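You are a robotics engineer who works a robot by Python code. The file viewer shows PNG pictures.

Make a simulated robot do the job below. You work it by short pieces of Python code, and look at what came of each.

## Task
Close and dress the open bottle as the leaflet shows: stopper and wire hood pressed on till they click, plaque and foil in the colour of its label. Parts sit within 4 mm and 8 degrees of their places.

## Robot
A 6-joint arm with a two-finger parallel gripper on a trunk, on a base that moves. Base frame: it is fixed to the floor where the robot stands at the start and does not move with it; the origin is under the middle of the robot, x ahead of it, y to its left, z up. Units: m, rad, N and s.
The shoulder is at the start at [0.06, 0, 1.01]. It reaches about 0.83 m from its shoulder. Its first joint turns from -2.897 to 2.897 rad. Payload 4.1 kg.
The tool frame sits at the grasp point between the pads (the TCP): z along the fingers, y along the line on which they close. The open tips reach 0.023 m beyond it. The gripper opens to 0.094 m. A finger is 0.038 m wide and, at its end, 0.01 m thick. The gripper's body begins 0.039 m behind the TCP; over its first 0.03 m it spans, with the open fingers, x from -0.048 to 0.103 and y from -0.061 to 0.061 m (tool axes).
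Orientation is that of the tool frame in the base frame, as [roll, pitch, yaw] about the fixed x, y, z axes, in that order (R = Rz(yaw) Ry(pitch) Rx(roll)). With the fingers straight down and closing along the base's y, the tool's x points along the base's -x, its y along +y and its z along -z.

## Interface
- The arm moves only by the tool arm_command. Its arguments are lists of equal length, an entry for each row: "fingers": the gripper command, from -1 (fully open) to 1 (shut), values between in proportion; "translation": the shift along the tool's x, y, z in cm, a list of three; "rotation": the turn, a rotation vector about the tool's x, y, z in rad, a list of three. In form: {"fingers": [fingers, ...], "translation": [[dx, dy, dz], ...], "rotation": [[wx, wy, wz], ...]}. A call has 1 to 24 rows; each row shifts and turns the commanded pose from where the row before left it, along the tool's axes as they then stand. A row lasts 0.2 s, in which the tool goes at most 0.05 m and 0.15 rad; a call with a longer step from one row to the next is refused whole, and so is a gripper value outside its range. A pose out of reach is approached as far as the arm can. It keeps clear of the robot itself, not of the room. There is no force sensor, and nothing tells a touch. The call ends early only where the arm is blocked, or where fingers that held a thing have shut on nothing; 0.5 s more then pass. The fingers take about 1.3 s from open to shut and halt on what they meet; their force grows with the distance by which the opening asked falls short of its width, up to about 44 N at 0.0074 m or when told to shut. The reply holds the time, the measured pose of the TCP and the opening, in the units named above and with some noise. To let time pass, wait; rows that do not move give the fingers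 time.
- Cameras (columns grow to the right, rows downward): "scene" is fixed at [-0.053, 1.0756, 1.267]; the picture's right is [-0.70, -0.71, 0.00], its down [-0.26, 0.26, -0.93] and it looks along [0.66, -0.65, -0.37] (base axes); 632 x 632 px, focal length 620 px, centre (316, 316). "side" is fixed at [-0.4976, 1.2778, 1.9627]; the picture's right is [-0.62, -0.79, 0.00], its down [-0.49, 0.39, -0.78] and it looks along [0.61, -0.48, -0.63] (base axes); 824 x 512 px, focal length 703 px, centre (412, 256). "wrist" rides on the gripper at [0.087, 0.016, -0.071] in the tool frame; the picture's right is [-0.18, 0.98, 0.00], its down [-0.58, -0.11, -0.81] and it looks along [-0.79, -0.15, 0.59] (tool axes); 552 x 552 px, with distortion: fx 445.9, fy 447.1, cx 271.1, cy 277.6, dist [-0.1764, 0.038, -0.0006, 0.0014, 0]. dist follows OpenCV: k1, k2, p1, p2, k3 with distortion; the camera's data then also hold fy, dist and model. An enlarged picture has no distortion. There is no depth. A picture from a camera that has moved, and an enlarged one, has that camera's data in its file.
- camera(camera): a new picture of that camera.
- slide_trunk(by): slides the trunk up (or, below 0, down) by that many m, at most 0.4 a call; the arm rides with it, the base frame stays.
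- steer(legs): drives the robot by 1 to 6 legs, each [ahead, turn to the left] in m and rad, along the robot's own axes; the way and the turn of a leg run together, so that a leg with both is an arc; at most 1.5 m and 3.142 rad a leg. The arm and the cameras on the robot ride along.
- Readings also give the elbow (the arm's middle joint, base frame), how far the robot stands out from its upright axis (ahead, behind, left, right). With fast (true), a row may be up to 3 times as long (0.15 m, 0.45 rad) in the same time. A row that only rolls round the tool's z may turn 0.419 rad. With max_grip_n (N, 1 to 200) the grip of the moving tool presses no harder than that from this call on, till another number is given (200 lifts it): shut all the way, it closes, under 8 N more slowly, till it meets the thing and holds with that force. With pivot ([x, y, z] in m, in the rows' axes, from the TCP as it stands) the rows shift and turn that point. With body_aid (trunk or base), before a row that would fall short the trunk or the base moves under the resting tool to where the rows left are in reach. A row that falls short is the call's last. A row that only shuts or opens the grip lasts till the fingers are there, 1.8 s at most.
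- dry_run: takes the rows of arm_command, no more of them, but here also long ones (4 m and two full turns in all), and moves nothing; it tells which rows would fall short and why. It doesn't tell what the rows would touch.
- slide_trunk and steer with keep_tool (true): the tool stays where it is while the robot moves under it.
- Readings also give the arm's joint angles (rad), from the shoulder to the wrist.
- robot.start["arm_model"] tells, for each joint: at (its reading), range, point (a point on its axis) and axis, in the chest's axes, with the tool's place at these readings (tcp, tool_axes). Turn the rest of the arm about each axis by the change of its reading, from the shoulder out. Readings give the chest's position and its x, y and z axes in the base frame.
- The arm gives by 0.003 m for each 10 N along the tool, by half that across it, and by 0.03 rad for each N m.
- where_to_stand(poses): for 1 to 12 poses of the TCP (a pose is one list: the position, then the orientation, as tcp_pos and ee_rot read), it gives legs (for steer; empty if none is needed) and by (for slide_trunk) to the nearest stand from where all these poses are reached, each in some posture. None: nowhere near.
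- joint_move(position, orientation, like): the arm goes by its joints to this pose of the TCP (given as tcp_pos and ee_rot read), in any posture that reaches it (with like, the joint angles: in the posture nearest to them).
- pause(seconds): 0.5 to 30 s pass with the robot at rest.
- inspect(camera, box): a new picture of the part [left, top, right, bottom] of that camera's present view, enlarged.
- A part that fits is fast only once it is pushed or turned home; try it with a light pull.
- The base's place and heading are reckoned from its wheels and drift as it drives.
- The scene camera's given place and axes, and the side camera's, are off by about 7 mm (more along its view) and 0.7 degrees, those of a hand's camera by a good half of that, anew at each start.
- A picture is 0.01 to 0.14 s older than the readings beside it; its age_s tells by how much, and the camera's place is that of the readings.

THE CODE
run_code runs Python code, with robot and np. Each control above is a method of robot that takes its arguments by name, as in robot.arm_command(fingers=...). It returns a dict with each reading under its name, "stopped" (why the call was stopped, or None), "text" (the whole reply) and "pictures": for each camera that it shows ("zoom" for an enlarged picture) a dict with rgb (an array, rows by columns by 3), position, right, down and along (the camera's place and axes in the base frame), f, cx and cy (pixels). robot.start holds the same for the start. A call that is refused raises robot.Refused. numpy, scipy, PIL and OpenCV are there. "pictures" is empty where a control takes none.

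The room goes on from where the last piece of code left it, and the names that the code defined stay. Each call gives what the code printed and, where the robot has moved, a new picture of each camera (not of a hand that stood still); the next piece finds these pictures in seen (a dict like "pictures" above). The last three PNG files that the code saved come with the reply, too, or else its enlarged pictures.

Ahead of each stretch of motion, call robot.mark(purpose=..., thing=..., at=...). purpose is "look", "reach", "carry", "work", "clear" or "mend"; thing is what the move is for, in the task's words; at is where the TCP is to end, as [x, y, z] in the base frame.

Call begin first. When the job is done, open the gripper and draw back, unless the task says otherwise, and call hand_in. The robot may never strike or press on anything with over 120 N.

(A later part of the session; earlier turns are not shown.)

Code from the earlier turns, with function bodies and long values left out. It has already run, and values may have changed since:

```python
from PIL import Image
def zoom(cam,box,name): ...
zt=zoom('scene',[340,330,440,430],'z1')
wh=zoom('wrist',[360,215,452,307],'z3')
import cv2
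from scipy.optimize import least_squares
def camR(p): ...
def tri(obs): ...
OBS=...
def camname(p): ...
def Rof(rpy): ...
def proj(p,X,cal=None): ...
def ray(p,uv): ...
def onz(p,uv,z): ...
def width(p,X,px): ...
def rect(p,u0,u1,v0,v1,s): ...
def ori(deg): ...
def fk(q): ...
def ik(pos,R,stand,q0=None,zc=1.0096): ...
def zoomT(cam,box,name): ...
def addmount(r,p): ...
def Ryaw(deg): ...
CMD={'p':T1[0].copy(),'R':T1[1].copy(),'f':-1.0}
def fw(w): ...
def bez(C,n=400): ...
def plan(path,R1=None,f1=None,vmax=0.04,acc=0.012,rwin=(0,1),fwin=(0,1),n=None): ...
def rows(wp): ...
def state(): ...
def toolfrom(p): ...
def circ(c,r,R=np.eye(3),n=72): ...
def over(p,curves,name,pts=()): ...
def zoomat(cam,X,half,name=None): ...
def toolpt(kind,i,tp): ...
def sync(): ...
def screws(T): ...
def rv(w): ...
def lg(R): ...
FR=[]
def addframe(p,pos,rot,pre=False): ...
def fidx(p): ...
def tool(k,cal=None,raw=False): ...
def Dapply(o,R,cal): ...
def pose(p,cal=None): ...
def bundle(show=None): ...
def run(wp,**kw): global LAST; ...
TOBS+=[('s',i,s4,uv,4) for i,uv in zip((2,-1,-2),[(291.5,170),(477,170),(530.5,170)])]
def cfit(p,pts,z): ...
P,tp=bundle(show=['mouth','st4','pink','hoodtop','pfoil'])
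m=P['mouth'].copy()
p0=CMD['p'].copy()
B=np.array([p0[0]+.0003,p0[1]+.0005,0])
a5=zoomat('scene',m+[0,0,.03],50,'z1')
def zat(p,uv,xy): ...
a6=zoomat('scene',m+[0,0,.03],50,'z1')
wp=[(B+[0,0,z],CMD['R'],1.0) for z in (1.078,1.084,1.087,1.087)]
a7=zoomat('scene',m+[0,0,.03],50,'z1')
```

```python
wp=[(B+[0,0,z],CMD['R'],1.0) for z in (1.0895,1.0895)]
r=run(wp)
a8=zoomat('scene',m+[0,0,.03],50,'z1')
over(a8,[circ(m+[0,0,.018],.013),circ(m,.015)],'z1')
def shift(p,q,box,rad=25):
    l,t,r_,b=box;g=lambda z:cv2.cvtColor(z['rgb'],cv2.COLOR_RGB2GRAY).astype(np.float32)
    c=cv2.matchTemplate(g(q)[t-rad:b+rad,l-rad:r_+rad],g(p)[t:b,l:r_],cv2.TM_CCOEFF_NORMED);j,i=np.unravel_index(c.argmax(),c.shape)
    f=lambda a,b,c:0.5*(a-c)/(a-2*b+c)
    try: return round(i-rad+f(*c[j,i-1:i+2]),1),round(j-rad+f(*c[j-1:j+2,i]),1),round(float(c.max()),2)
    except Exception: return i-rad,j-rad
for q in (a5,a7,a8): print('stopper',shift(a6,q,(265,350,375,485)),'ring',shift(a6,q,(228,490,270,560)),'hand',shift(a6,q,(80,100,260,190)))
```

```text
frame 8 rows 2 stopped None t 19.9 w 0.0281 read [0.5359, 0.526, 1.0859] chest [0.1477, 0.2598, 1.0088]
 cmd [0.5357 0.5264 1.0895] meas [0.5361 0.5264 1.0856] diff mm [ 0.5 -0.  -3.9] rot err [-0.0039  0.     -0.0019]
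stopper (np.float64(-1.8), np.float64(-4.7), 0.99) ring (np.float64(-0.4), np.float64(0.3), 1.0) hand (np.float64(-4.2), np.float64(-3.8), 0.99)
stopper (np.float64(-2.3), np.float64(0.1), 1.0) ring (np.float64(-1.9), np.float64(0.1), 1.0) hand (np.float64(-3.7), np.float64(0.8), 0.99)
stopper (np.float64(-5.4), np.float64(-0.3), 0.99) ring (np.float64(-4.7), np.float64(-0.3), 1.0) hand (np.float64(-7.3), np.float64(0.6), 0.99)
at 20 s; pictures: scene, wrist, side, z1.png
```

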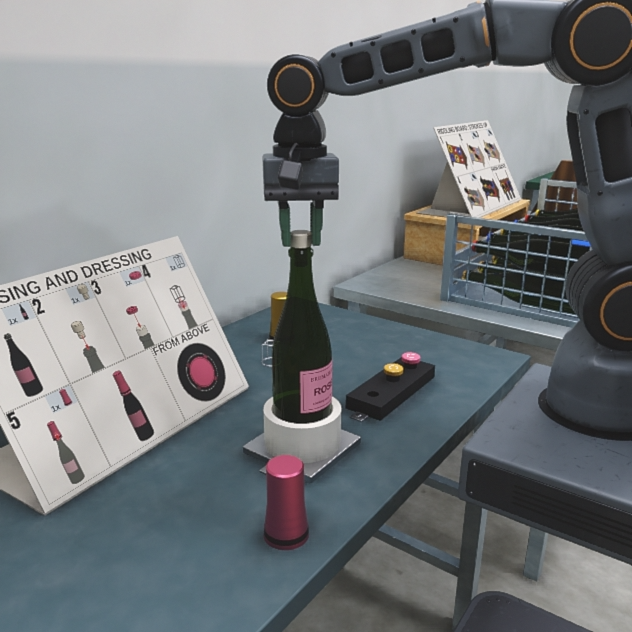

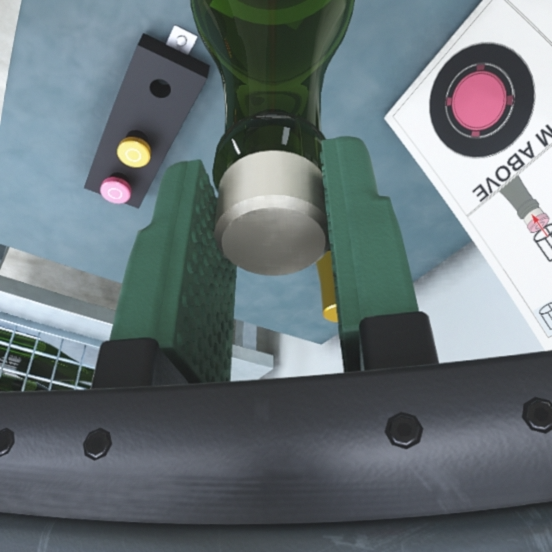

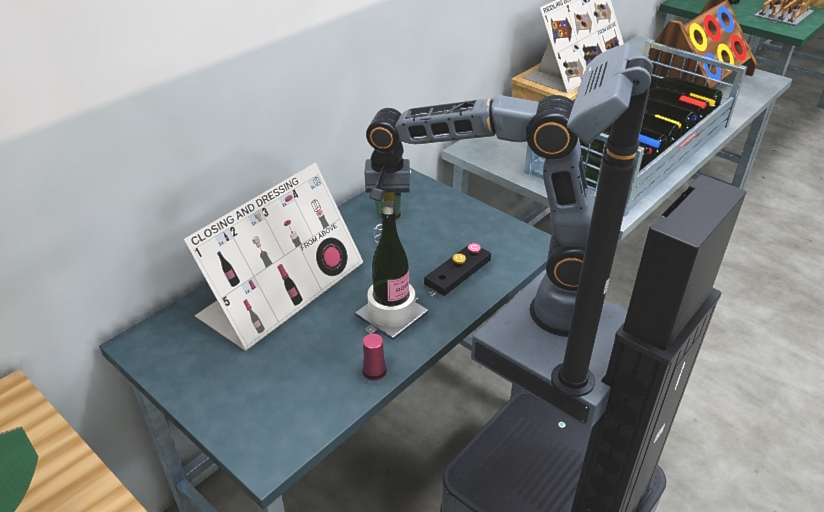

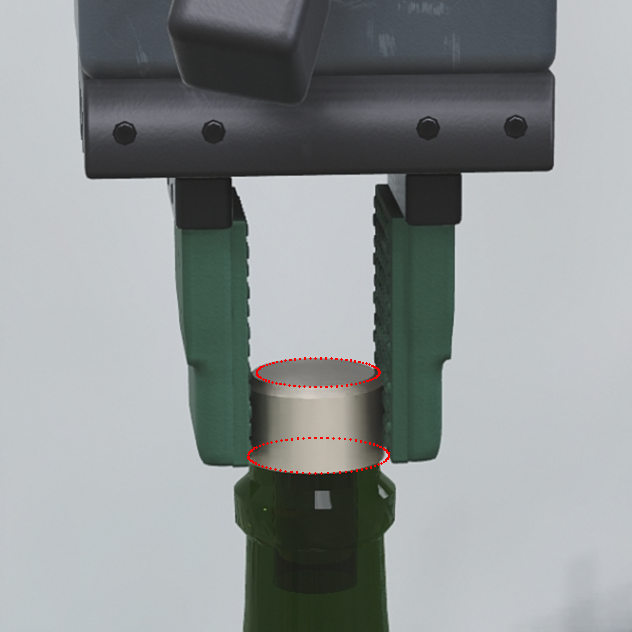

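```python
pk=P['pink'].copy()
over(zt,[circ(pk,.0152),circ(pk-[0,0,.002],.017),circ(pk-[0,0,.0085],.017)],'z3')
robot.mark(purpose='clear',thing='stopper',at=[B[0],B[1],1.11])
wp=[(B+[0,0,1.085],CMD['R'],1.0),(B+[0,0,1.085],CMD['R'],fw(.052))]
r=run(wp)
robot.mark(purpose='reach',thing='pink plaque',at=[pk[0],pk[1],0.80])
path=np.vstack([[CMD['p']],bez([B+[0,0,1.108],B+[0,0,1.19],[pk[0],pk[1]+.03,1.1],[pk[0],pk[1],.92],[pk[0],pk[1],.828]])])
wp=plan(path,Ryaw(-38),acc=.011)
for p,R,f in wp: print(p,round(np.hypot(*(p-m)[:2]),3))
print(robot.dry_run(**rows(wp))['text'])
```

```text
frame 9 rows 2 stopped None t 21.0 w 0.0523 read [0.5354, 0.5256, 1.0858] chest [0.1473, 0.2595, 1.009]
 cmd [0.5357 0.5264 1.085 ] meas [0.5356 0.526  1.0855] diff mm [-0.  -0.4  0.5] rot err [-0.0038 -0.0002 -0.002 ]
[0.5357 0.5264 1.0923] 0.001
[0.5357 0.5263 1.1101] 0.0
[0.5376 0.5104 1.1315] 0.016
[0.5419 0.4732 1.1348] 0.053
[0.5461 0.4364 1.1261] 0.09
[0.5501 0.4015 1.1115] 0.125
[0.5538 0.3688 1.0925] 0.158
[0.5571 0.3383 1.0699] 0.189
[0.5601 0.3104 1.0442] 0.217
[0.5627 0.2856 1.0155] 0.242
[0.5648 0.2641 0.9842] 0.263
[0.5665 0.2466 0.9504] 0.281
[0.5676 0.2335 0.9148] 0.294
[0.5683 0.2252 0.878 ] 0.302
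[0.5684 0.2221 0.851 ] 0.306
[0.5685 0.2214 0.8343] 0.306
[0.5685 0.2213 0.828 ] 0.306
every row is in reach
at 21 s; pictures: scene, wrist, side, z3.png
```

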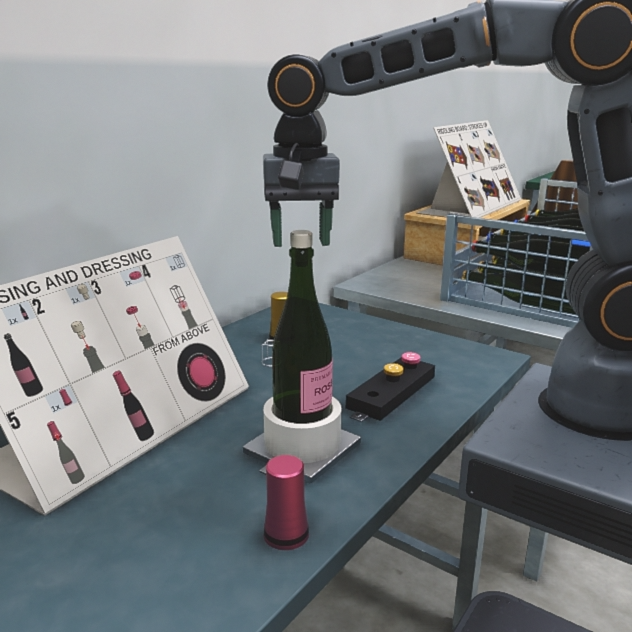

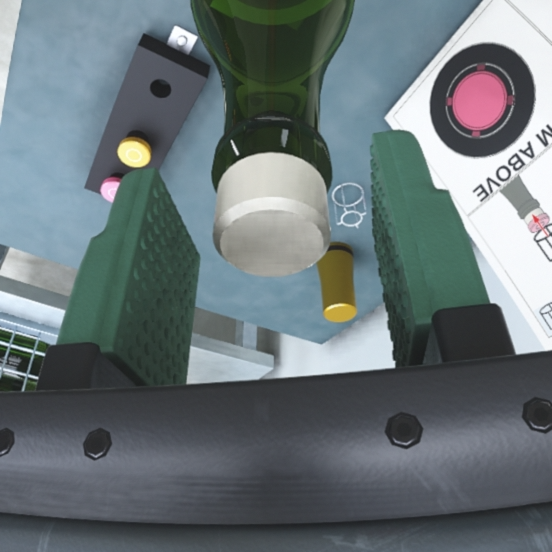

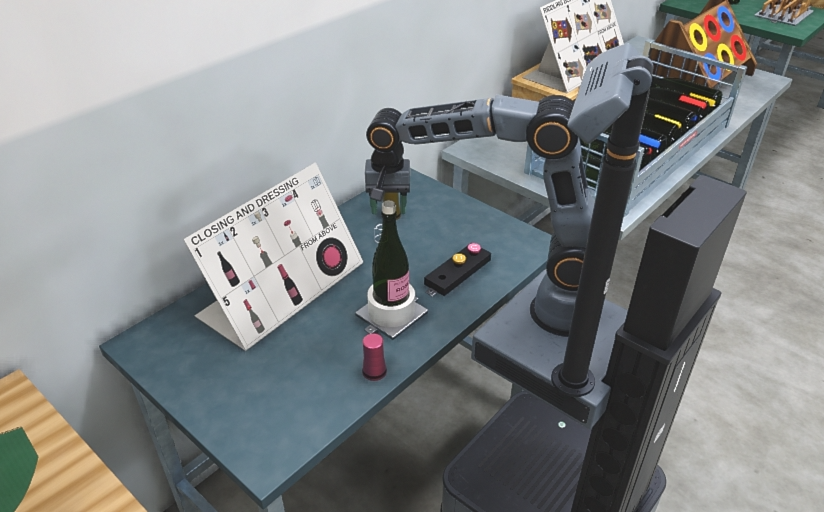

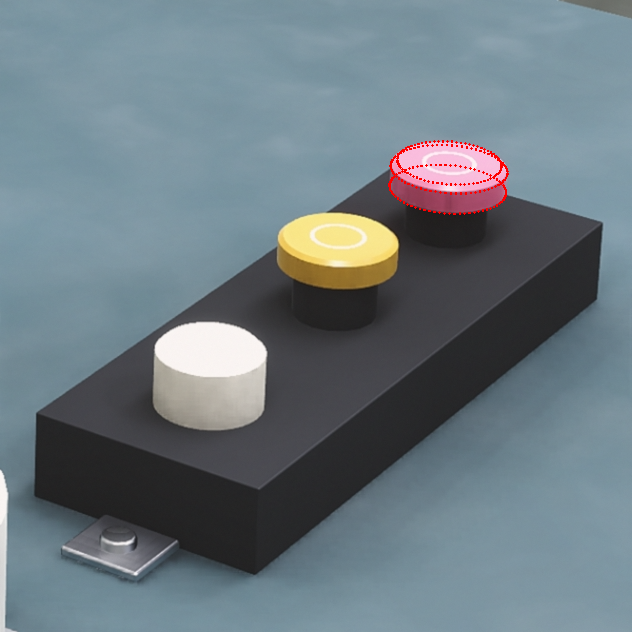

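```python
a9=zoomat('scene',m+[0,0,.03],50);s9=zoomat('side',m+[0,0,.03],40);w9=zoom('wrist',[170,95,380,305],'z2');wh9=zoom('wrist',[305,160,397,252],'z3')
path=np.vstack([[CMD['p']],bez([B+[0,0,1.108],B+[0,0,1.19],[pk[0],pk[1]+.03,1.1],[pk[0],pk[1]-.0005,.92],[pk[0],pk[1]-.0005,.828]]),[[pk[0],pk[1]-.0005,.7995]]])
wp=plan(path,Ryaw(-38),acc=.01)
r=run(wp)
w10=zoom('wrist',[160,80,400,320],'z1')
over(w10,[circ(pk,.0075),circ(pk-[0,0,.008],.017)],'z1')
print(tool(10)[1].T@(pk-tool(10)[0]))
```

```text
frame 10 rows 18 stopped None t 24.9 w 0.0523 read [0.569, 0.2198, 0.8018] chest [0.1473, 0.2594, 1.009]
 cmd [0.5685 0.2208 0.7995] meas [0.5697 0.2197 0.8015] diff mm [ 1.2 -1.1  2. ] rot err [-0.0022  0.001  -0.0007]
[0.002  0.0005 0.012 ]
at 25 s; pictures: scene, wrist, side, z2.png, z3.png, z1.png
```

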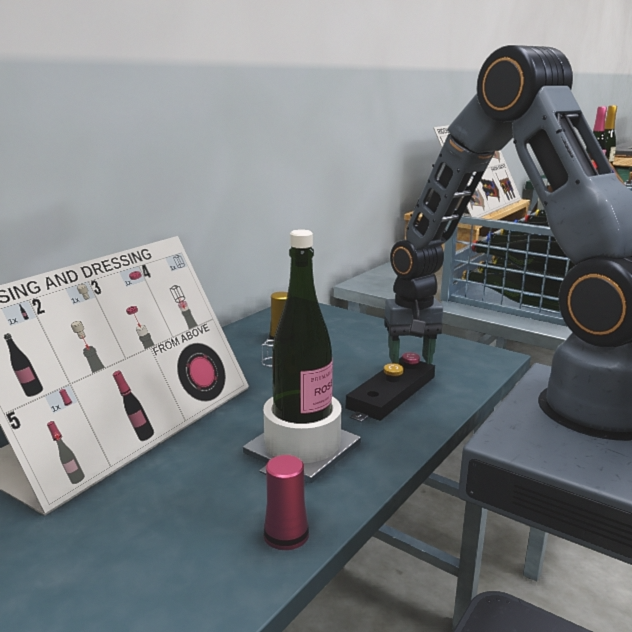

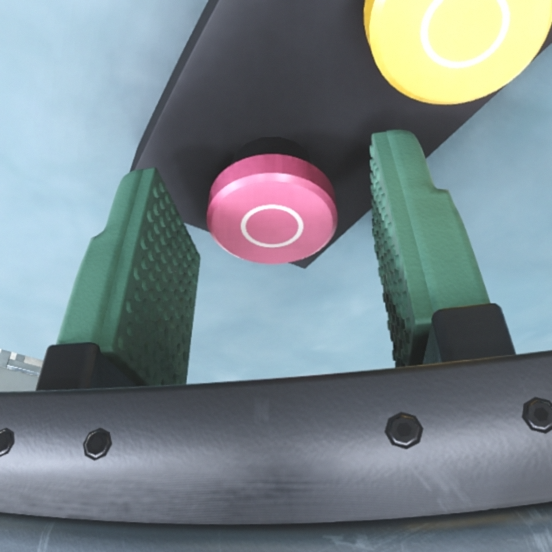

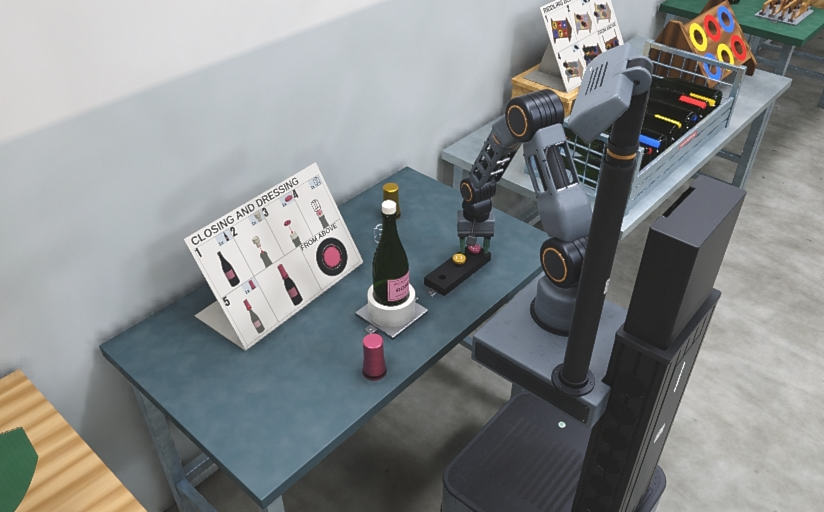

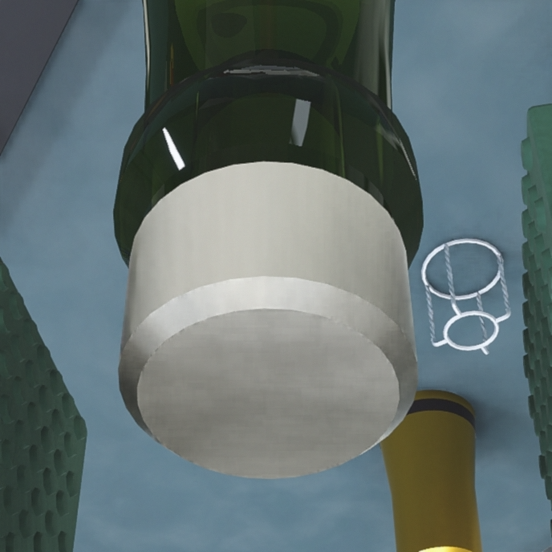

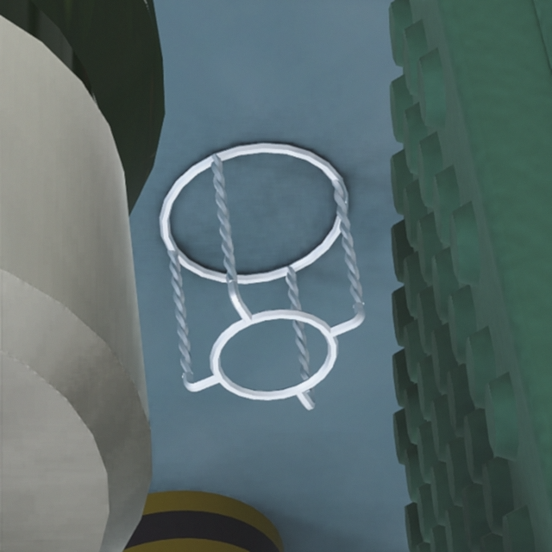

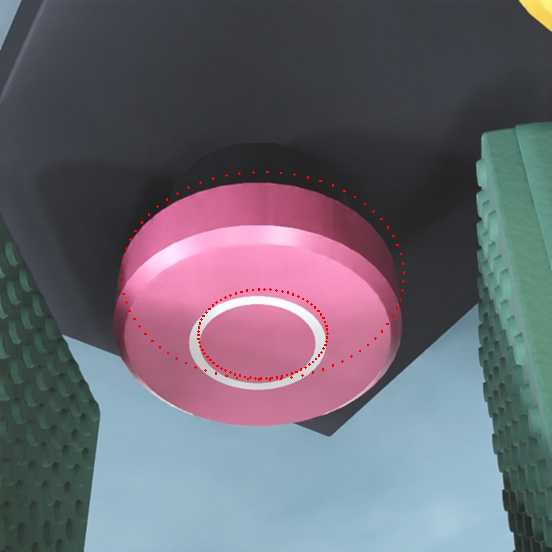

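```python
a10=zoomat('scene',pk+[0,0,.02],50,'z1');s10=zoomat('side',pk+[0,0,.02],40,'z2')
print(proj(a10,screws(tool(10))),proj(s10,screws(tool(10))))
Image.fromarray(np.hstack([a9['rgb'][60:572],s9['rgb'][:,200:620]])).save('z3.png')
print(proj(a9,screws(tool(9)))-[0,60],proj(s9,screws(tool(9)))+[432,0])
```

```text
[[214.3448 226.5636]
 [276.0394 224.2159]
 [425.8531 218.5149]
 [486.9199 216.191 ]] [[328.1034 212.2991]
 [371.1737 212.2022]
 [476.3076 211.9655]
 [519.3852 211.8685]]
[[128.607   71.0701]
 [217.383   69.5577]
 [432.5273  65.8925]
 [520.049   64.4015]] [[722.241  192.6975]
 [775.2036 192.5873]
 [904.493  192.3184]
 [957.4719 192.2083]]
at 25 s; pictures: z1.png, z2.png, z3.png
```

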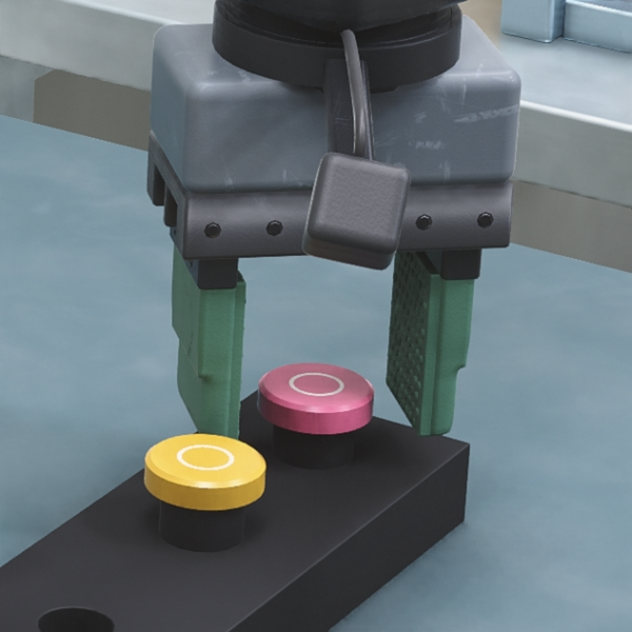

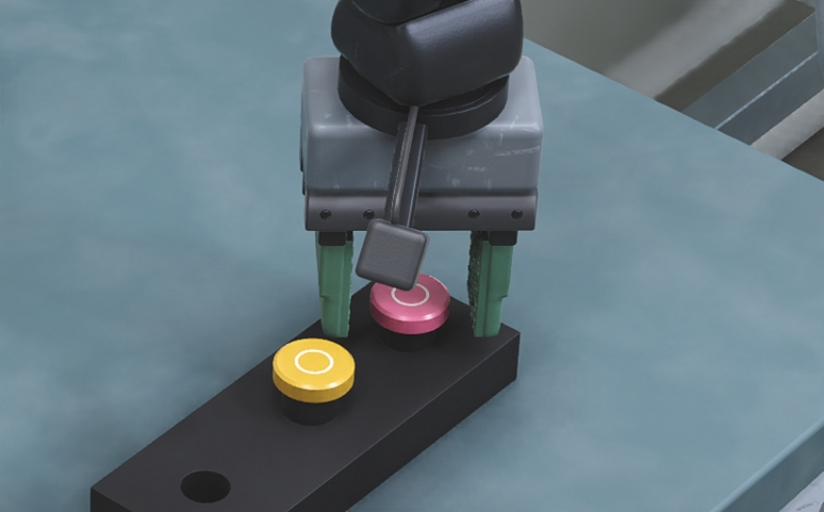

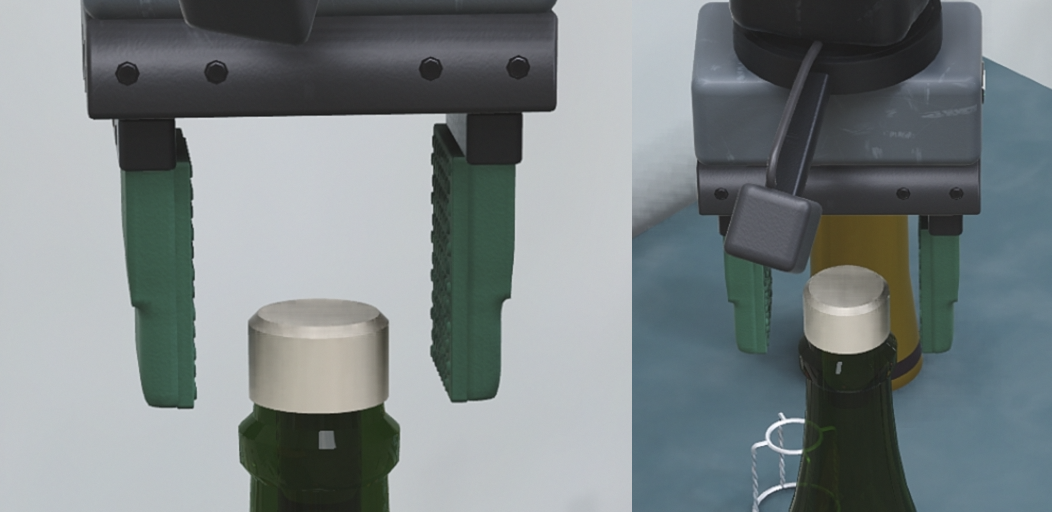

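```python
def addscr(p,k,uvs,ids=(2,1,-1,-2)):
    TOBS.extend([('s',i,p,uv,k) for i,uv in zip(ids,uvs)])
addscr(a10,10,[(212.5,230),(274.5,228),(424,222),(485,219.5)])
addscr(s10,10,[(325.5,214.5),(369,214.5),(474,214),(517,214)])
addscr(a9,9,[(127,133),(216,132),(430.5,128.5),(518,127)])
addscr(s9,9,[(721-432,193.5),(903.5-432,193),(956-432,193)],(2,-1,-2))
OBS['pink'].append((w10,cfit(w10,[(189,342),(327,342),(258,296),(258,389)],pk[2])))
OBS['tpm'].append((w10,(330,436)))
OBS['st9']=[(w9,cfit(w9,[(137,392),(400,392),(268,309),(269,479)],1.0788)),(a9,(319,372.5)),(s9,(847-432,285))]
OBS['hoodtop'].append((wh9,(274.5,355)));OBS['hoodbot'].append((wh9,(255.5,214)))
P,tp=bundle(show=['mouth','st9','pink','hoodtop','hoodbot','pfoil'])
print(tool(10)[1].T@(P['pink']-tool(10)[0]))
r=run([(CMD['p'],CMD['R'],1.0)],max_grip_n=14)
w11=zoom('wrist',[160,80,400,320],'z1')
```

```text
circle [0.569  0.2198 0.7895] r 8.04 res [ 0.06  0.06 -0.06 -0.05] [257.9843 345.0882]
  circle [0.5359 0.525  1.0788] r 13.1 res [ 0.02  0.02 -0.03 -0.02] [268.4568 401.9435]
cost 53.310099001391684 n 492
scene [ 0.0025 -0.0029 -0.0049  0.0098 -0.0058 -0.0053]
side [-0.0008 -0.001  -0.005   0.      0.001   0.0019]
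wrist [-0.     -0.002   0.0055  0.0006 -0.0014 -0.0012]
D [-0.0042  0.0005  0.0059]
tp [ 0.026   0.0216  0.0393 -0.0495  0.0101  0.0628 -0.0342 -0.     -0.    ]
[[0.1, 0.2], [0.3, -0.2], [0.3, 0.4], [0.1, -0.2], [-0.4, -0.3], [-0.5, 0.8], [-0.2, -0.1], [-0.9, 1.7], [2.2, 1.0], [3.4, -0.1], [3.7, -0.9], [0.4, -0.1], [-0.2, 0.3], [0.3, -1.9], [-0.6, 0.1], [0.6, -0.0], [-0.4, -0.2], [-0.6, -0.4], [-0.2, 0.1], [-0.1, -0.8], [0.4, 0.1], [0.5, 0.6], [0.0, 0.4], [-0.0, -0.4], [-0.1, -0.2], [0.3, 1.4], [0.4, 0.4], [0.5, -0.0], [-0.3, 0.0], [0.1, 0.1], [-0.1, 0.2], [-0.4, 0.1], [-0.0, 0.1], [-0.4, 0.1], [-0.9, 0.3], [0.2, 0.2], [0.2, -0.2], [0.4, -0.2], [0.0, -0.1], [0.2, -0.2], [0.3, 0.4], [0.2, 0.3], [-0.2, 0.1], [-0.6, -0.1], [-0.3, -0.1], [-0.2, -0.1], [-0.5, -0.5], [-0.2, -0.2], [-0.1, -0.1], [0.8, 0.1], [0.4, 0.0], [0.4, 0.2], [0.5, 0.1], [-0.0, 0.4], [-0.3, -0.1], [0.2, -0.4], [0.2, -0.4], [0.3, 0.0], [-0.1, 0.1], [0.4, 0.0]]
frame 0 [0.3504 0.2449 1.0977] [-0.0001 -0.0003  0.0001  0.0007 -0.0007 -0.0012] vs read [0.0001 0.0003 0.0003] [-0.0003  0.0005  0.0005]
frame 1 [0.4468 0.5673 1.0972] [ 0.0004  0.0007 -0.     -0.0011  0.001  -0.0006] vs read [-0.0001 -0.0006 -0.0002] [-0.001  -0.0005 -0.0002]
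frame 2 [0.5448 0.3538 0.8365] [ 0.0003  0.0003  0.0001 -0.0005  0.0005  0.0005] vs read [-0.0007 -0.0003  0.0002] [ 0.001   0.0006 -0.0008]
frame 3 [0.5459 0.3525 0.7916] [ 0.0005 -0.0014  0.      0.0004  0.0002  0.0005] vs read [-0.0005  0.0005  0.0001] [ 0.0001 -0.0004 -0.0004]
frame 4 [0.5356 0.5251 1.1192] [-0.0005 -0.0006  0.0009  0.0007 -0.0008  0.0003] vs read [ 0.0001 -0.0001  0.0001] [-0.0001 -0.001   0.0018]
frame 5 [0.536  0.5263 1.0863] [ 0.0006 -0.0001 -0.     -0.     -0.0011 -0.    ] vs read [-0.0004  0.0001  0.    ] [0.     0.0011 0.    ]
frame 6 [0.5353 0.5257 1.0849] [-0.0004  0.0004 -0.0003 -0.0006  0.0003  0.0004] vs read [ 0.0003 -0.0003  0.0002] [ 0.0006 -0.0003 -0.0004]
frame 7 [0.536  0.5262 1.0859] [-0.0009 -0.001  -0.0002 -0.001  -0.      0.0009] vs read [0.0006 0.0007 0.0001] [ 0.001   0.     -0.0009]
frame 8 [0.5361 0.5263 1.0856] [-0.0003 -0.0004  0.0004 -0.0006 -0.0016  0.0005] vs read [ 0.0002  0.0003 -0.0003] [ 0.0006  0.0016 -0.0005]
frame 9 [0.5359 0.526  1.0852] [-0.     -0.0004  0.     -0.001  -0.0013  0.0002] vs read [ 0.0005  0.0004 -0.0006] [ 0.0005  0.0014 -0.0011]
frame 10 [0.5696 0.2203 0.801 ] [-0.0007  0.0006 -0.0002 -0.0013 -0.0011 -0.0006] vs read [ 0.0006  0.0005 -0.0008] [0.0008 0.0009 0.0006]
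pink [0.5685 0.2209 0.7897] [0.0006 0.0006 0.0007] [[-0.1, 0.3], [0.1, -0.3], [-0.1, -0.4], [0.7, -0.0], [-0.1, -0.1]]
hoodtop [0.804  0.3633 0.7841] [0.0008 0.0008 0.0008] [[0.1, 0.0], [-0.1, 0.2], [0.1, 0.3], [0.3, 0.2]]
hoodbot [0.804  0.3633 0.7429] [0.0008 0.0008 0.0009] [[0.0, 0.0], [-0.2, 0.1], [-0.3, 0.5], [-0.7, -0.2]]
mouth [0.5355 0.5257 1.061 ] [0.0004 0.0004 0.0006] [[0.0, 0.2], [0.6, -1.0], [0.1, -0.1], [0.5, -0.5]]
pfoil [0.4078 0.6705 0.8432] [0.001  0.0009 0.0009] [[0.4, -0.2], [-0.9, 0.3]]
st9 [0.536  0.5251 1.0788] [0.0006 0.0005 0.0006] [[-0.3, 0.6], [-0.2, -0.0], [-0.0, 0.5]]
[ 0.0013 -0.0002  0.0113]
frame 11 rows 1 stopped None t 26.8 w 0.0339 read [0.5688, 0.2202, 0.8016] chest [0.1473, 0.2595, 1.009]
 cmd [0.5685 0.2208 0.7995] meas [0.5695 0.2202 0.8013] diff mm [ 1.  -0.7  1.8] rot err [-0.003  -0.0002 -0.0008]
at 27 s; pictures: scene, wrist, side, z1.png
```

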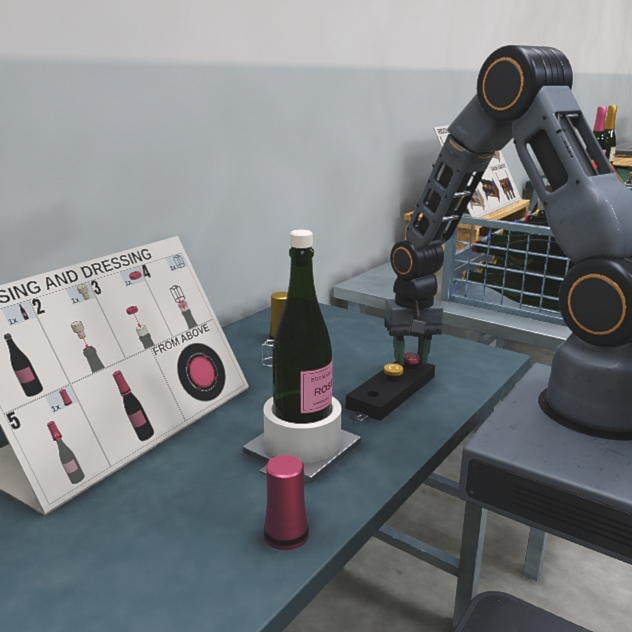

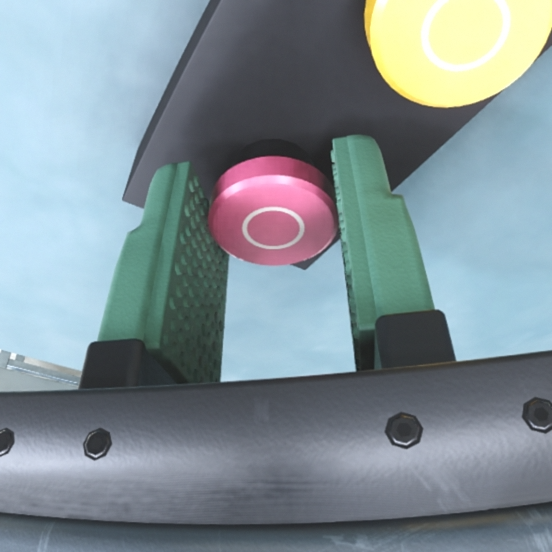

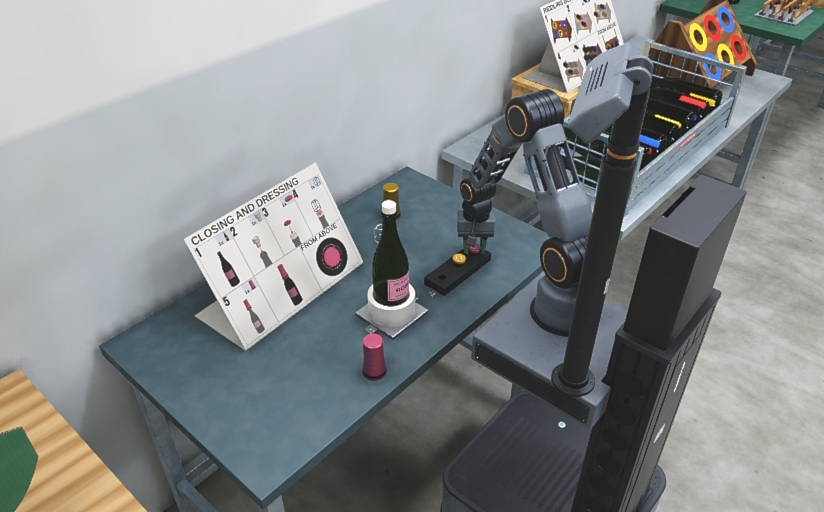

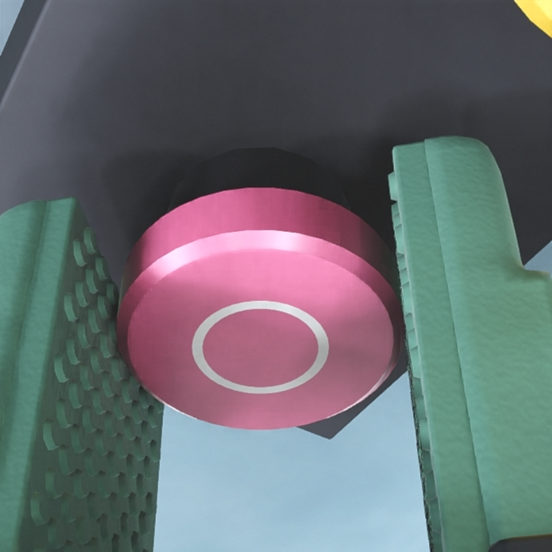

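```python
m=P['st9'].copy();p0=CMD['p'].copy();B=np.array([0.5366,0.5250,0])
path=np.vstack([[p0],bez([p0+[0,0,.025],[p0[0],p0[1],.95],[.555,.33,1.14],B+[0,-.015,1.17],B+[0,0,1.105]])])
wp=plan(path,rv([.003,.001,0])@Ryaw(-38),rwin=(.2,.8),acc=0.01)
for p,R,f in wp[-7:]: print(p,round(np.hypot(*(p-m)[:2]),3))
robot.mark(purpose='carry',thing='pink plaque',at=[B[0],B[1],1.092])
r=run(wp)
a12=zoomat('scene',m+[0,0,.033],50,'z1');s12=zoomat('side',m+[0,0,.033],40,'z2');w12=zoom('wrist',[160,60,400,300],'z3')
print(proj(a12,screws(tool(12))),proj(s12,screws(tool(12))),proj(w12,m))
```

```text
[0.5501 0.3844 1.1006] 0.141
[0.5465 0.4187 1.1187] 0.107
[0.5427 0.4556 1.1304] 0.07
[0.5394 0.4903 1.1317] 0.035
[0.5373 0.5136 1.1226] 0.012
[0.5367 0.5232 1.1105] 0.002
[0.5366 0.525  1.105 ] 0.001
frame 12 rows 17 stopped None t 30.6 w 0.0333 read [0.5351, 0.5248, 1.1051] chest [0.1473, 0.2595, 1.009]
 cmd [0.5366 0.525  1.105 ] meas [0.5354 0.5245 1.105 ] diff mm [-1.2 -0.5 -0. ] rot err [-0.0005 -0.002  -0.0037]
[[133.2606 131.8107]
 [222.7587 131.0046]
 [439.4266 129.0532]
 [527.6436 128.2587]] [[292.2586 192.645 ]
 [345.6538 192.82  ]
 [475.8637 193.2467]
 [529.2654 193.4217]] [267.5619 311.7637]
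at 31 s; pictures: scene, wrist, side, z1.png, z2.png, z3.png
```

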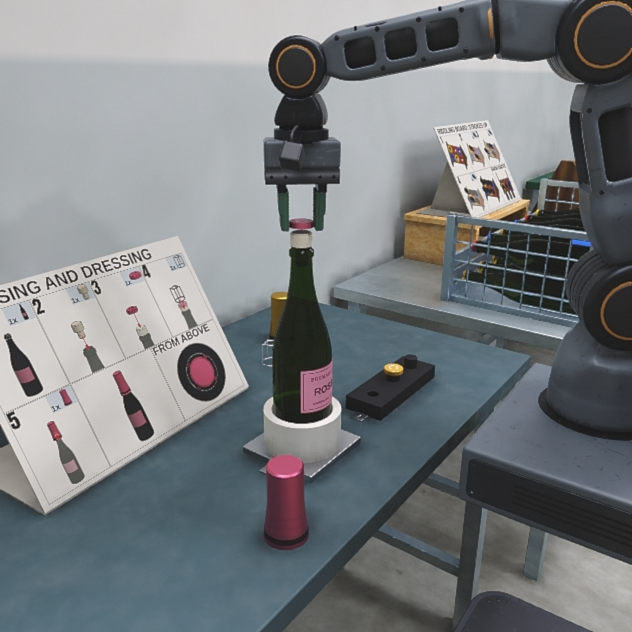

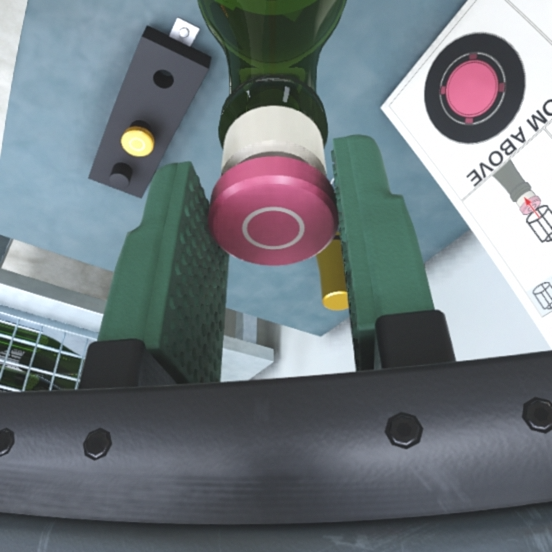

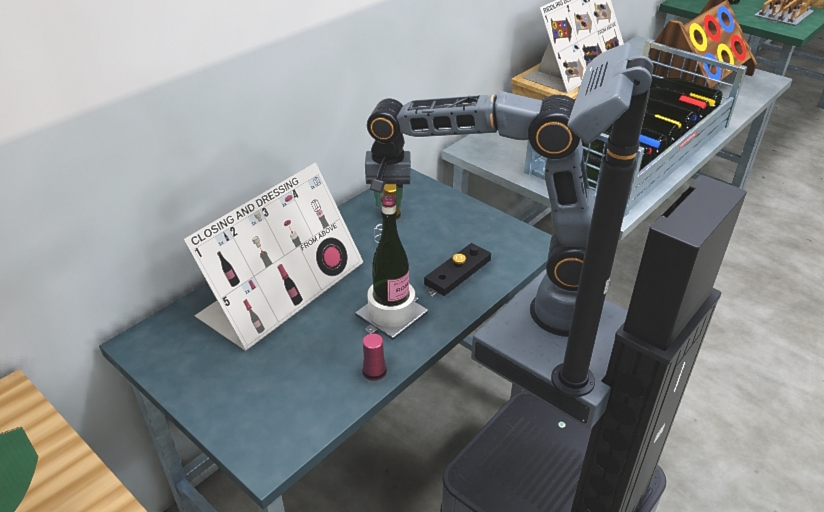

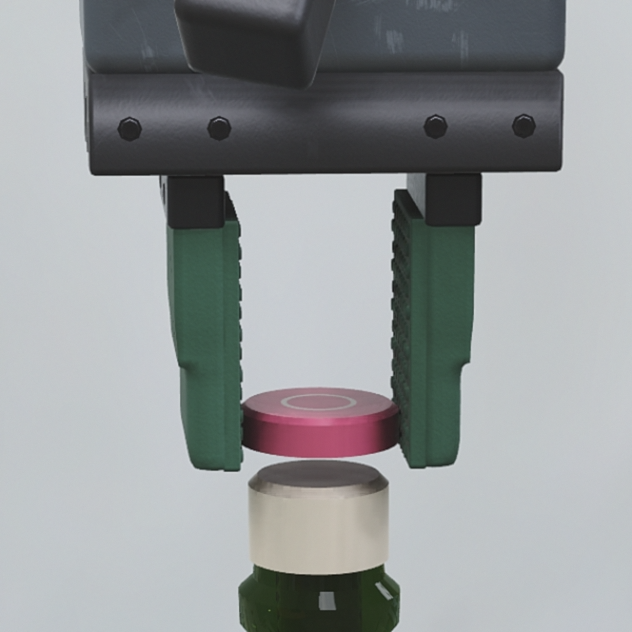

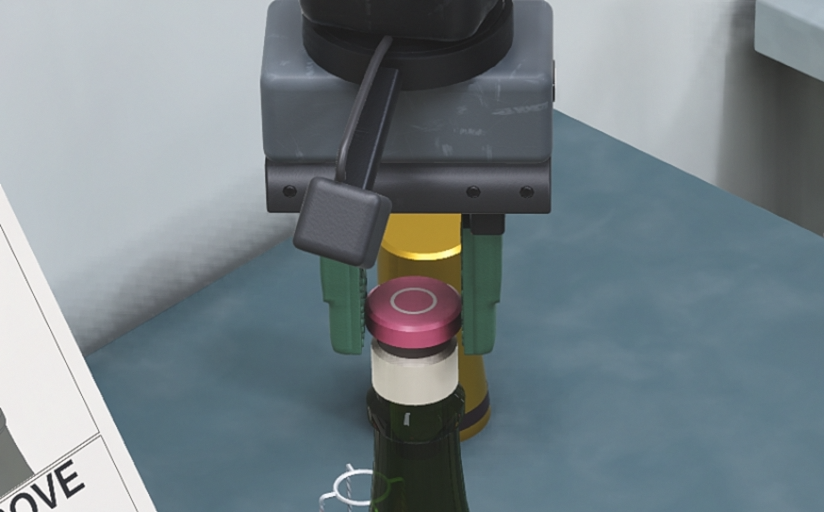

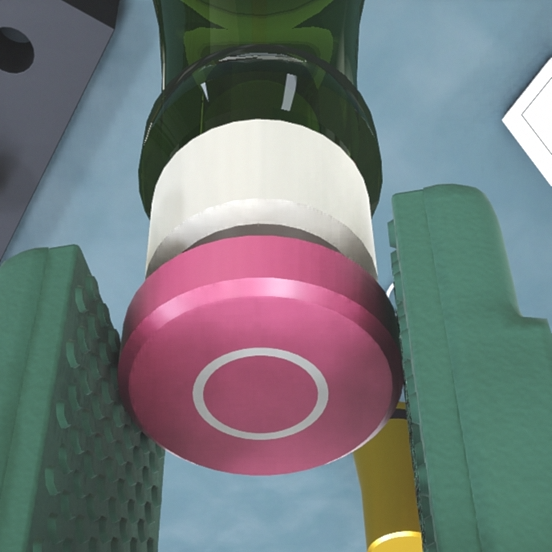

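```python
def refine(k,scr,circs=(),pts=()):
    # refine hand pose k from screws in fixed cameras, and known circles/points in the wrist camera
    f=FR[k]
    def res(d):
        f['d']=d;o,R=tool(k);r=list(d/([.0008]*3+[.002]*3))+list((o-f['Tr'][0])/.0007)+list(lg(R@f['Tr'][1].T)/.002)
        for p,ids,uvs in scr:
            for i,uv in zip(ids,uvs): r+=list((proj(p,o+R@toolpt('s',i,tp))-uv)/1.0)
        for p,c,rad,uvs in circs:
            for uv in uvs: r.append((np.linalg.norm(onz(p,uv,c[2])-c)-rad)/.00015)
        for p,X,uv in pts: r+=list((proj(p,X)-uv)/2)
        return np.array(r)
    s=least_squares(res,f['d'],x_scale=.001);print('refine',np.round(res(s.x),1),tool(k)[0])
refine(12,[(a12,(2,1,-1,-2),[(129.5,128.5),(219,128),(435.5,126.5),(523.5,125.5)]),(s12,(2,-1,-2),[(290,191.5),(473.5,192),(527,192)])],
 [(w12,m-[0,0,.018],.015,[(262,119),(150,215),(372,215)]),(w12,m,.0131,[(262,225)]),(w12,m-[0,0,.002],.015,[(262,199)])])
X,e=tri([(w12,cfit(w12,[(192.5,394),(328,394),(260,348),(260,439)],1.0945)),(a12,(320,402)),(s12,(413.5,300.5))])
print(X,e,'offset',m-X,tool(12)[1].T@(X-tool(12)[0]))
over(w12,[circ(m,.0131),circ(m-[0,0,.018],.015),circ(X-[0,0,.008],.017),circ(X-[0,0,.0017],.017)],'z1')
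over(a12,[circ(m,.0131),circ(m-[0,0,.018],.015),circ(X-[0,0,.008],.017),circ(X-[0,0,.0017],.017)],'z2')
```

```text
refine [ 0.5  0.8  0.7 -0.4 -0.3 -0.4  1.4  0.   0.4  0.1  0.2  0.2  0.   0.9
 -0.   0.5  0.2  0.1  0.4  0.3  0.1 -0.6  0.2 -0.5  0.1 -0.3  1.3  2.3
  2.4 -1.4  0.2] [0.5361 0.5248 1.1054]
  circle [0.5354 0.5253 1.0945] r 7.91 res [ 0.05  0.05 -0.06 -0.05] [260.2459 396.0135]
[0.5355 0.5253 1.0943] [np.float64(0.1), np.float64(0.2), np.float64(0.3)] offset [ 0.0005 -0.0003 -0.0155] [0.0008 0.     0.0111]
at 31 s; pictures: z1.png, z2.png
```

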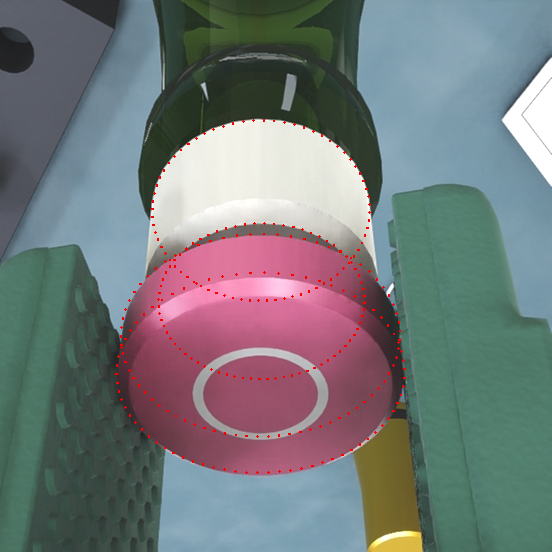

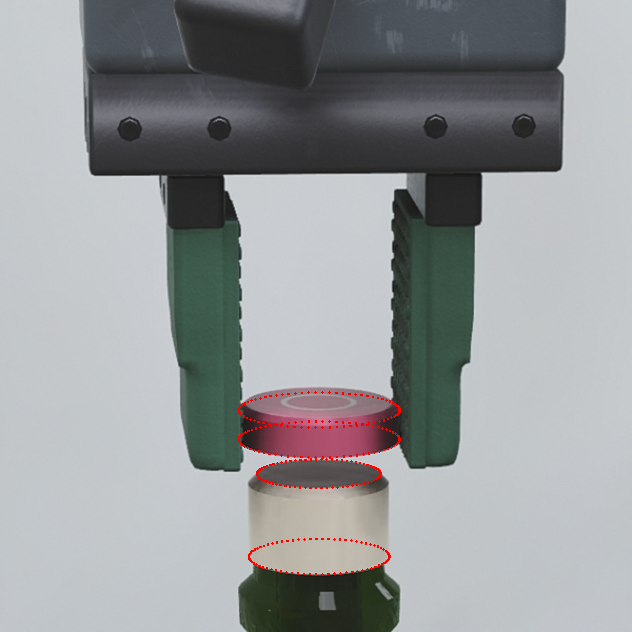

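```python
p0=CMD['p'].copy();B=np.array([p0[0]+.0005,p0[1]-.0001,0])
r=run([(B+[0,0,z],CMD['R'],1.0) for z in (1.101,1.096,1.092,1.090)])
a13=zoomat('scene',m+[0,0,.033],50,'z1');w13=zoom('wrist',[160,60,400,300],'z2')
over(a13,[circ(m+[0,0,.002],.0075),circ(m-[0,0,.018],.015),circ(m-[0,0,.006],.017)],'z1')
pg=zoomat('scene',pk,50,'z3');over(pg,[circ(P['pink']-[0,0,.002],.012)],'z3')
```

```text
frame 13 rows 4 stopped None t 31.7 w 0.0333 read [0.5366, 0.5243, 1.0938] chest [0.1464, 0.2587, 1.0095]
 cmd [0.5371 0.5249 1.09  ] meas [0.5364 0.5245 1.0935] diff mm [-0.7 -0.4  3.5] rot err [ 0.0021 -0.0039 -0.0016]
at 32 s; pictures: scene, wrist, side, z2.png, z1.png, z3.png
```

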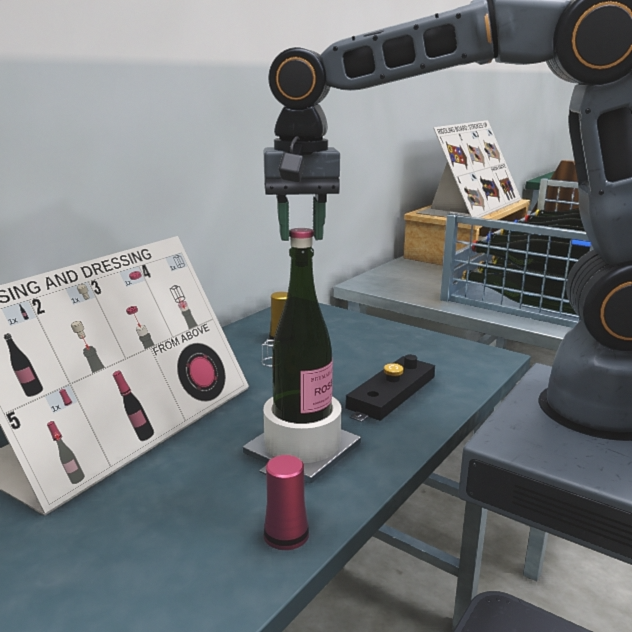

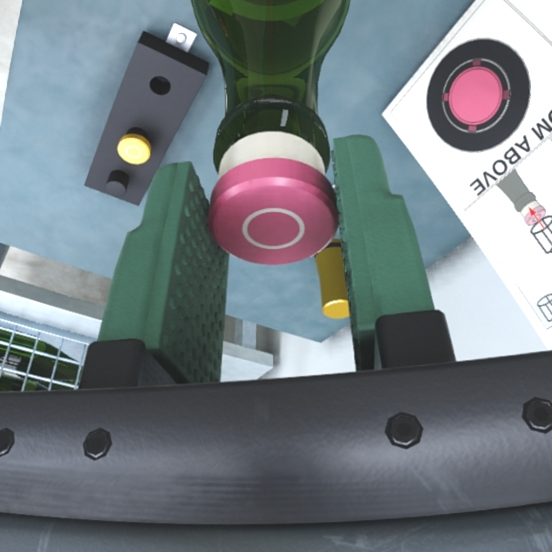

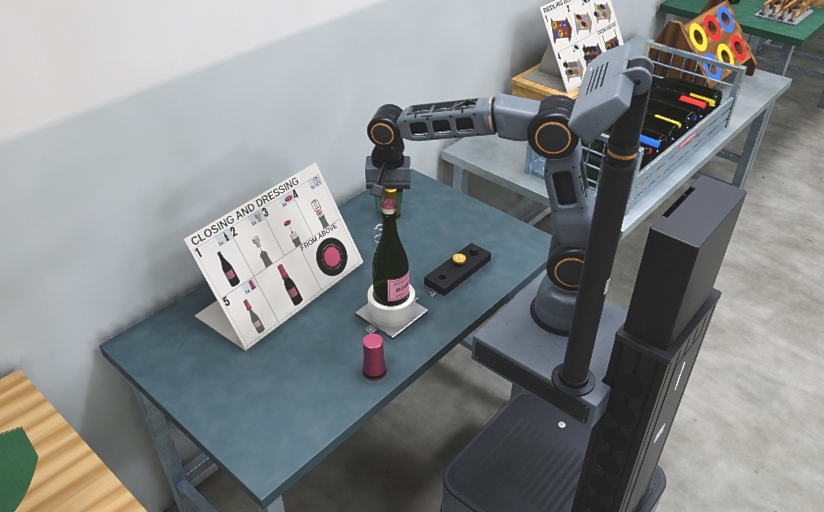

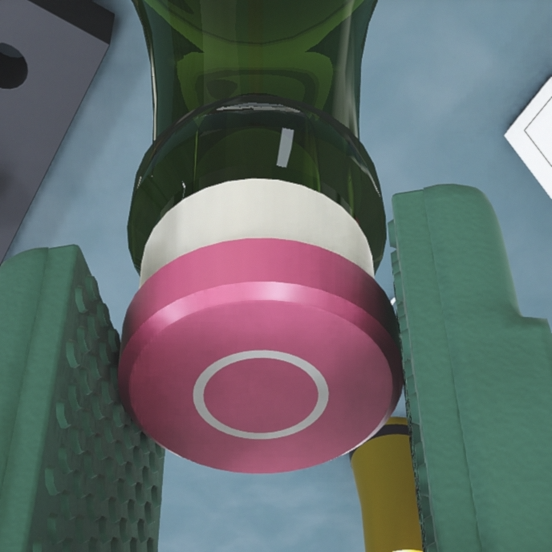

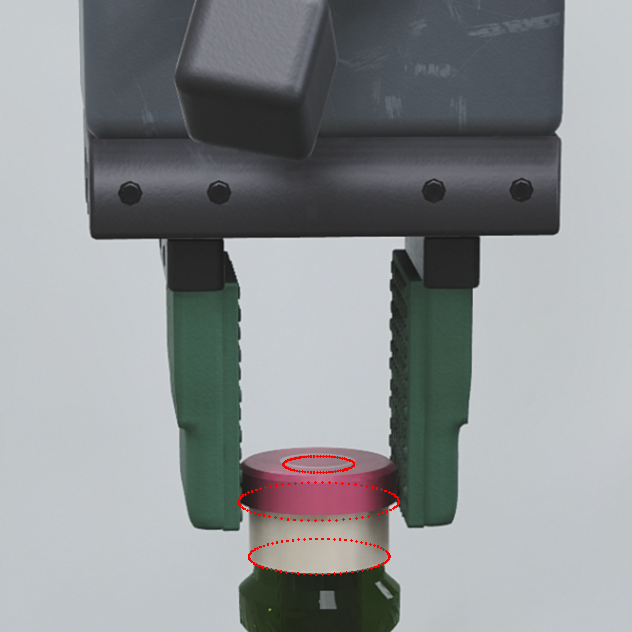

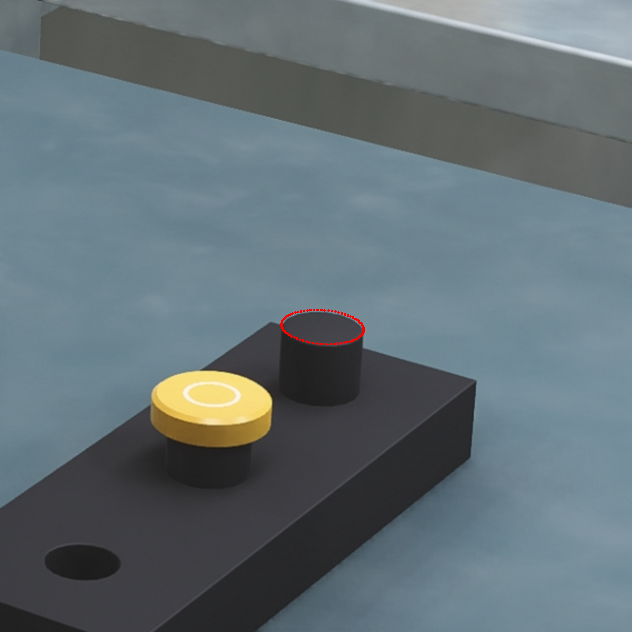

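```python
robot.mark(purpose='clear',thing='pink plaque',at=[B[0],B[1],1.093])
r=run([(B+[0,0,1.0922],CMD['R'],1.0),(B+[0,0,1.0922],CMD['R'],fw(.056))])
a14=zoomat('scene',m+[0,0,.033],50,'z1');w14=zoom('wrist',[160,60,400,300],'z2');s14=zoomat('side',m+[0,0,.033],40,'z3')
over(a14,[circ(m+[0,0,.0023],.0075),circ(m-[0,0,.018],.015),circ(m-[0,0,.0057],.017)],'z1')
over(s14,[circ(m+[0,0,.0023],.0075),circ(m-[0,0,.018],.015),circ(m-[0,0,.0057],.017)],'z3')
H=P['hoodbot']
for p,uvs in ((wh,[(282,184),(329,236),(232,274),(185,226)]),(wh9,[(217,158),(338,181),(291,269),(173,249)])):
    L=np.array([onz(p,uv,H[2]) for uv in uvs]);print(np.degrees(np.arctan2(*(L[2]-L[0])[1::-1])),np.degrees(np.arctan2(*(L[1]-L[3])[1::-1])),L.mean(0),np.linalg.norm(L[2]-L[0]),np.linalg.norm(L[1]-L[3]))
for p,uvs in ((wh,[(311,306),(356,359),(259,398),(209,350)]),(wh9,[(236,299),(362,321),(311,407),(189,388)])):
    L=np.array([onz(p,uv,P['hoodtop'][2]-.001) for uv in uvs]);print(np.degrees(np.arctan2(*(L[2]-L[0])[1::-1])),np.degrees(np.arctan2(*(L[1]-L[3])[1::-1])),L.mean(0),np.linalg.norm(L[2]-L[0]),np.linalg.norm(L[1]-L[3]))
```

```text
frame 14 rows 2 stopped None t 32.6 w 0.0553 read [0.5374, 0.5238, 1.0926] chest [0.1468, 0.2587, 1.0094]
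 cmd [0.5371 0.5249 1.0922] meas [0.5373 0.5244 1.0927] diff mm [ 0.2 -0.5  0.5] rot err [ 0.0023 -0.0029 -0.0033]
-16.650649858857328 73.69496313718274 [0.8045 0.3636 0.7429] 0.037083036270083906 0.03878375755887009
-16.33010010231974 72.54268227128051 [0.8043 0.3631 0.7429] 0.037780525137508646 0.037905854506914936
-15.238631415241956 74.06574648667318 [0.8043 0.3632 0.7831] 0.03882765617568421 0.03810678247804546
-16.474427423075756 72.61523386426477 [0.8047 0.3627 0.7831] 0.03734195557772316 0.03795391312626787
at 33 s; pictures: scene, wrist, side, z2.png, z1.png, z3.png
```

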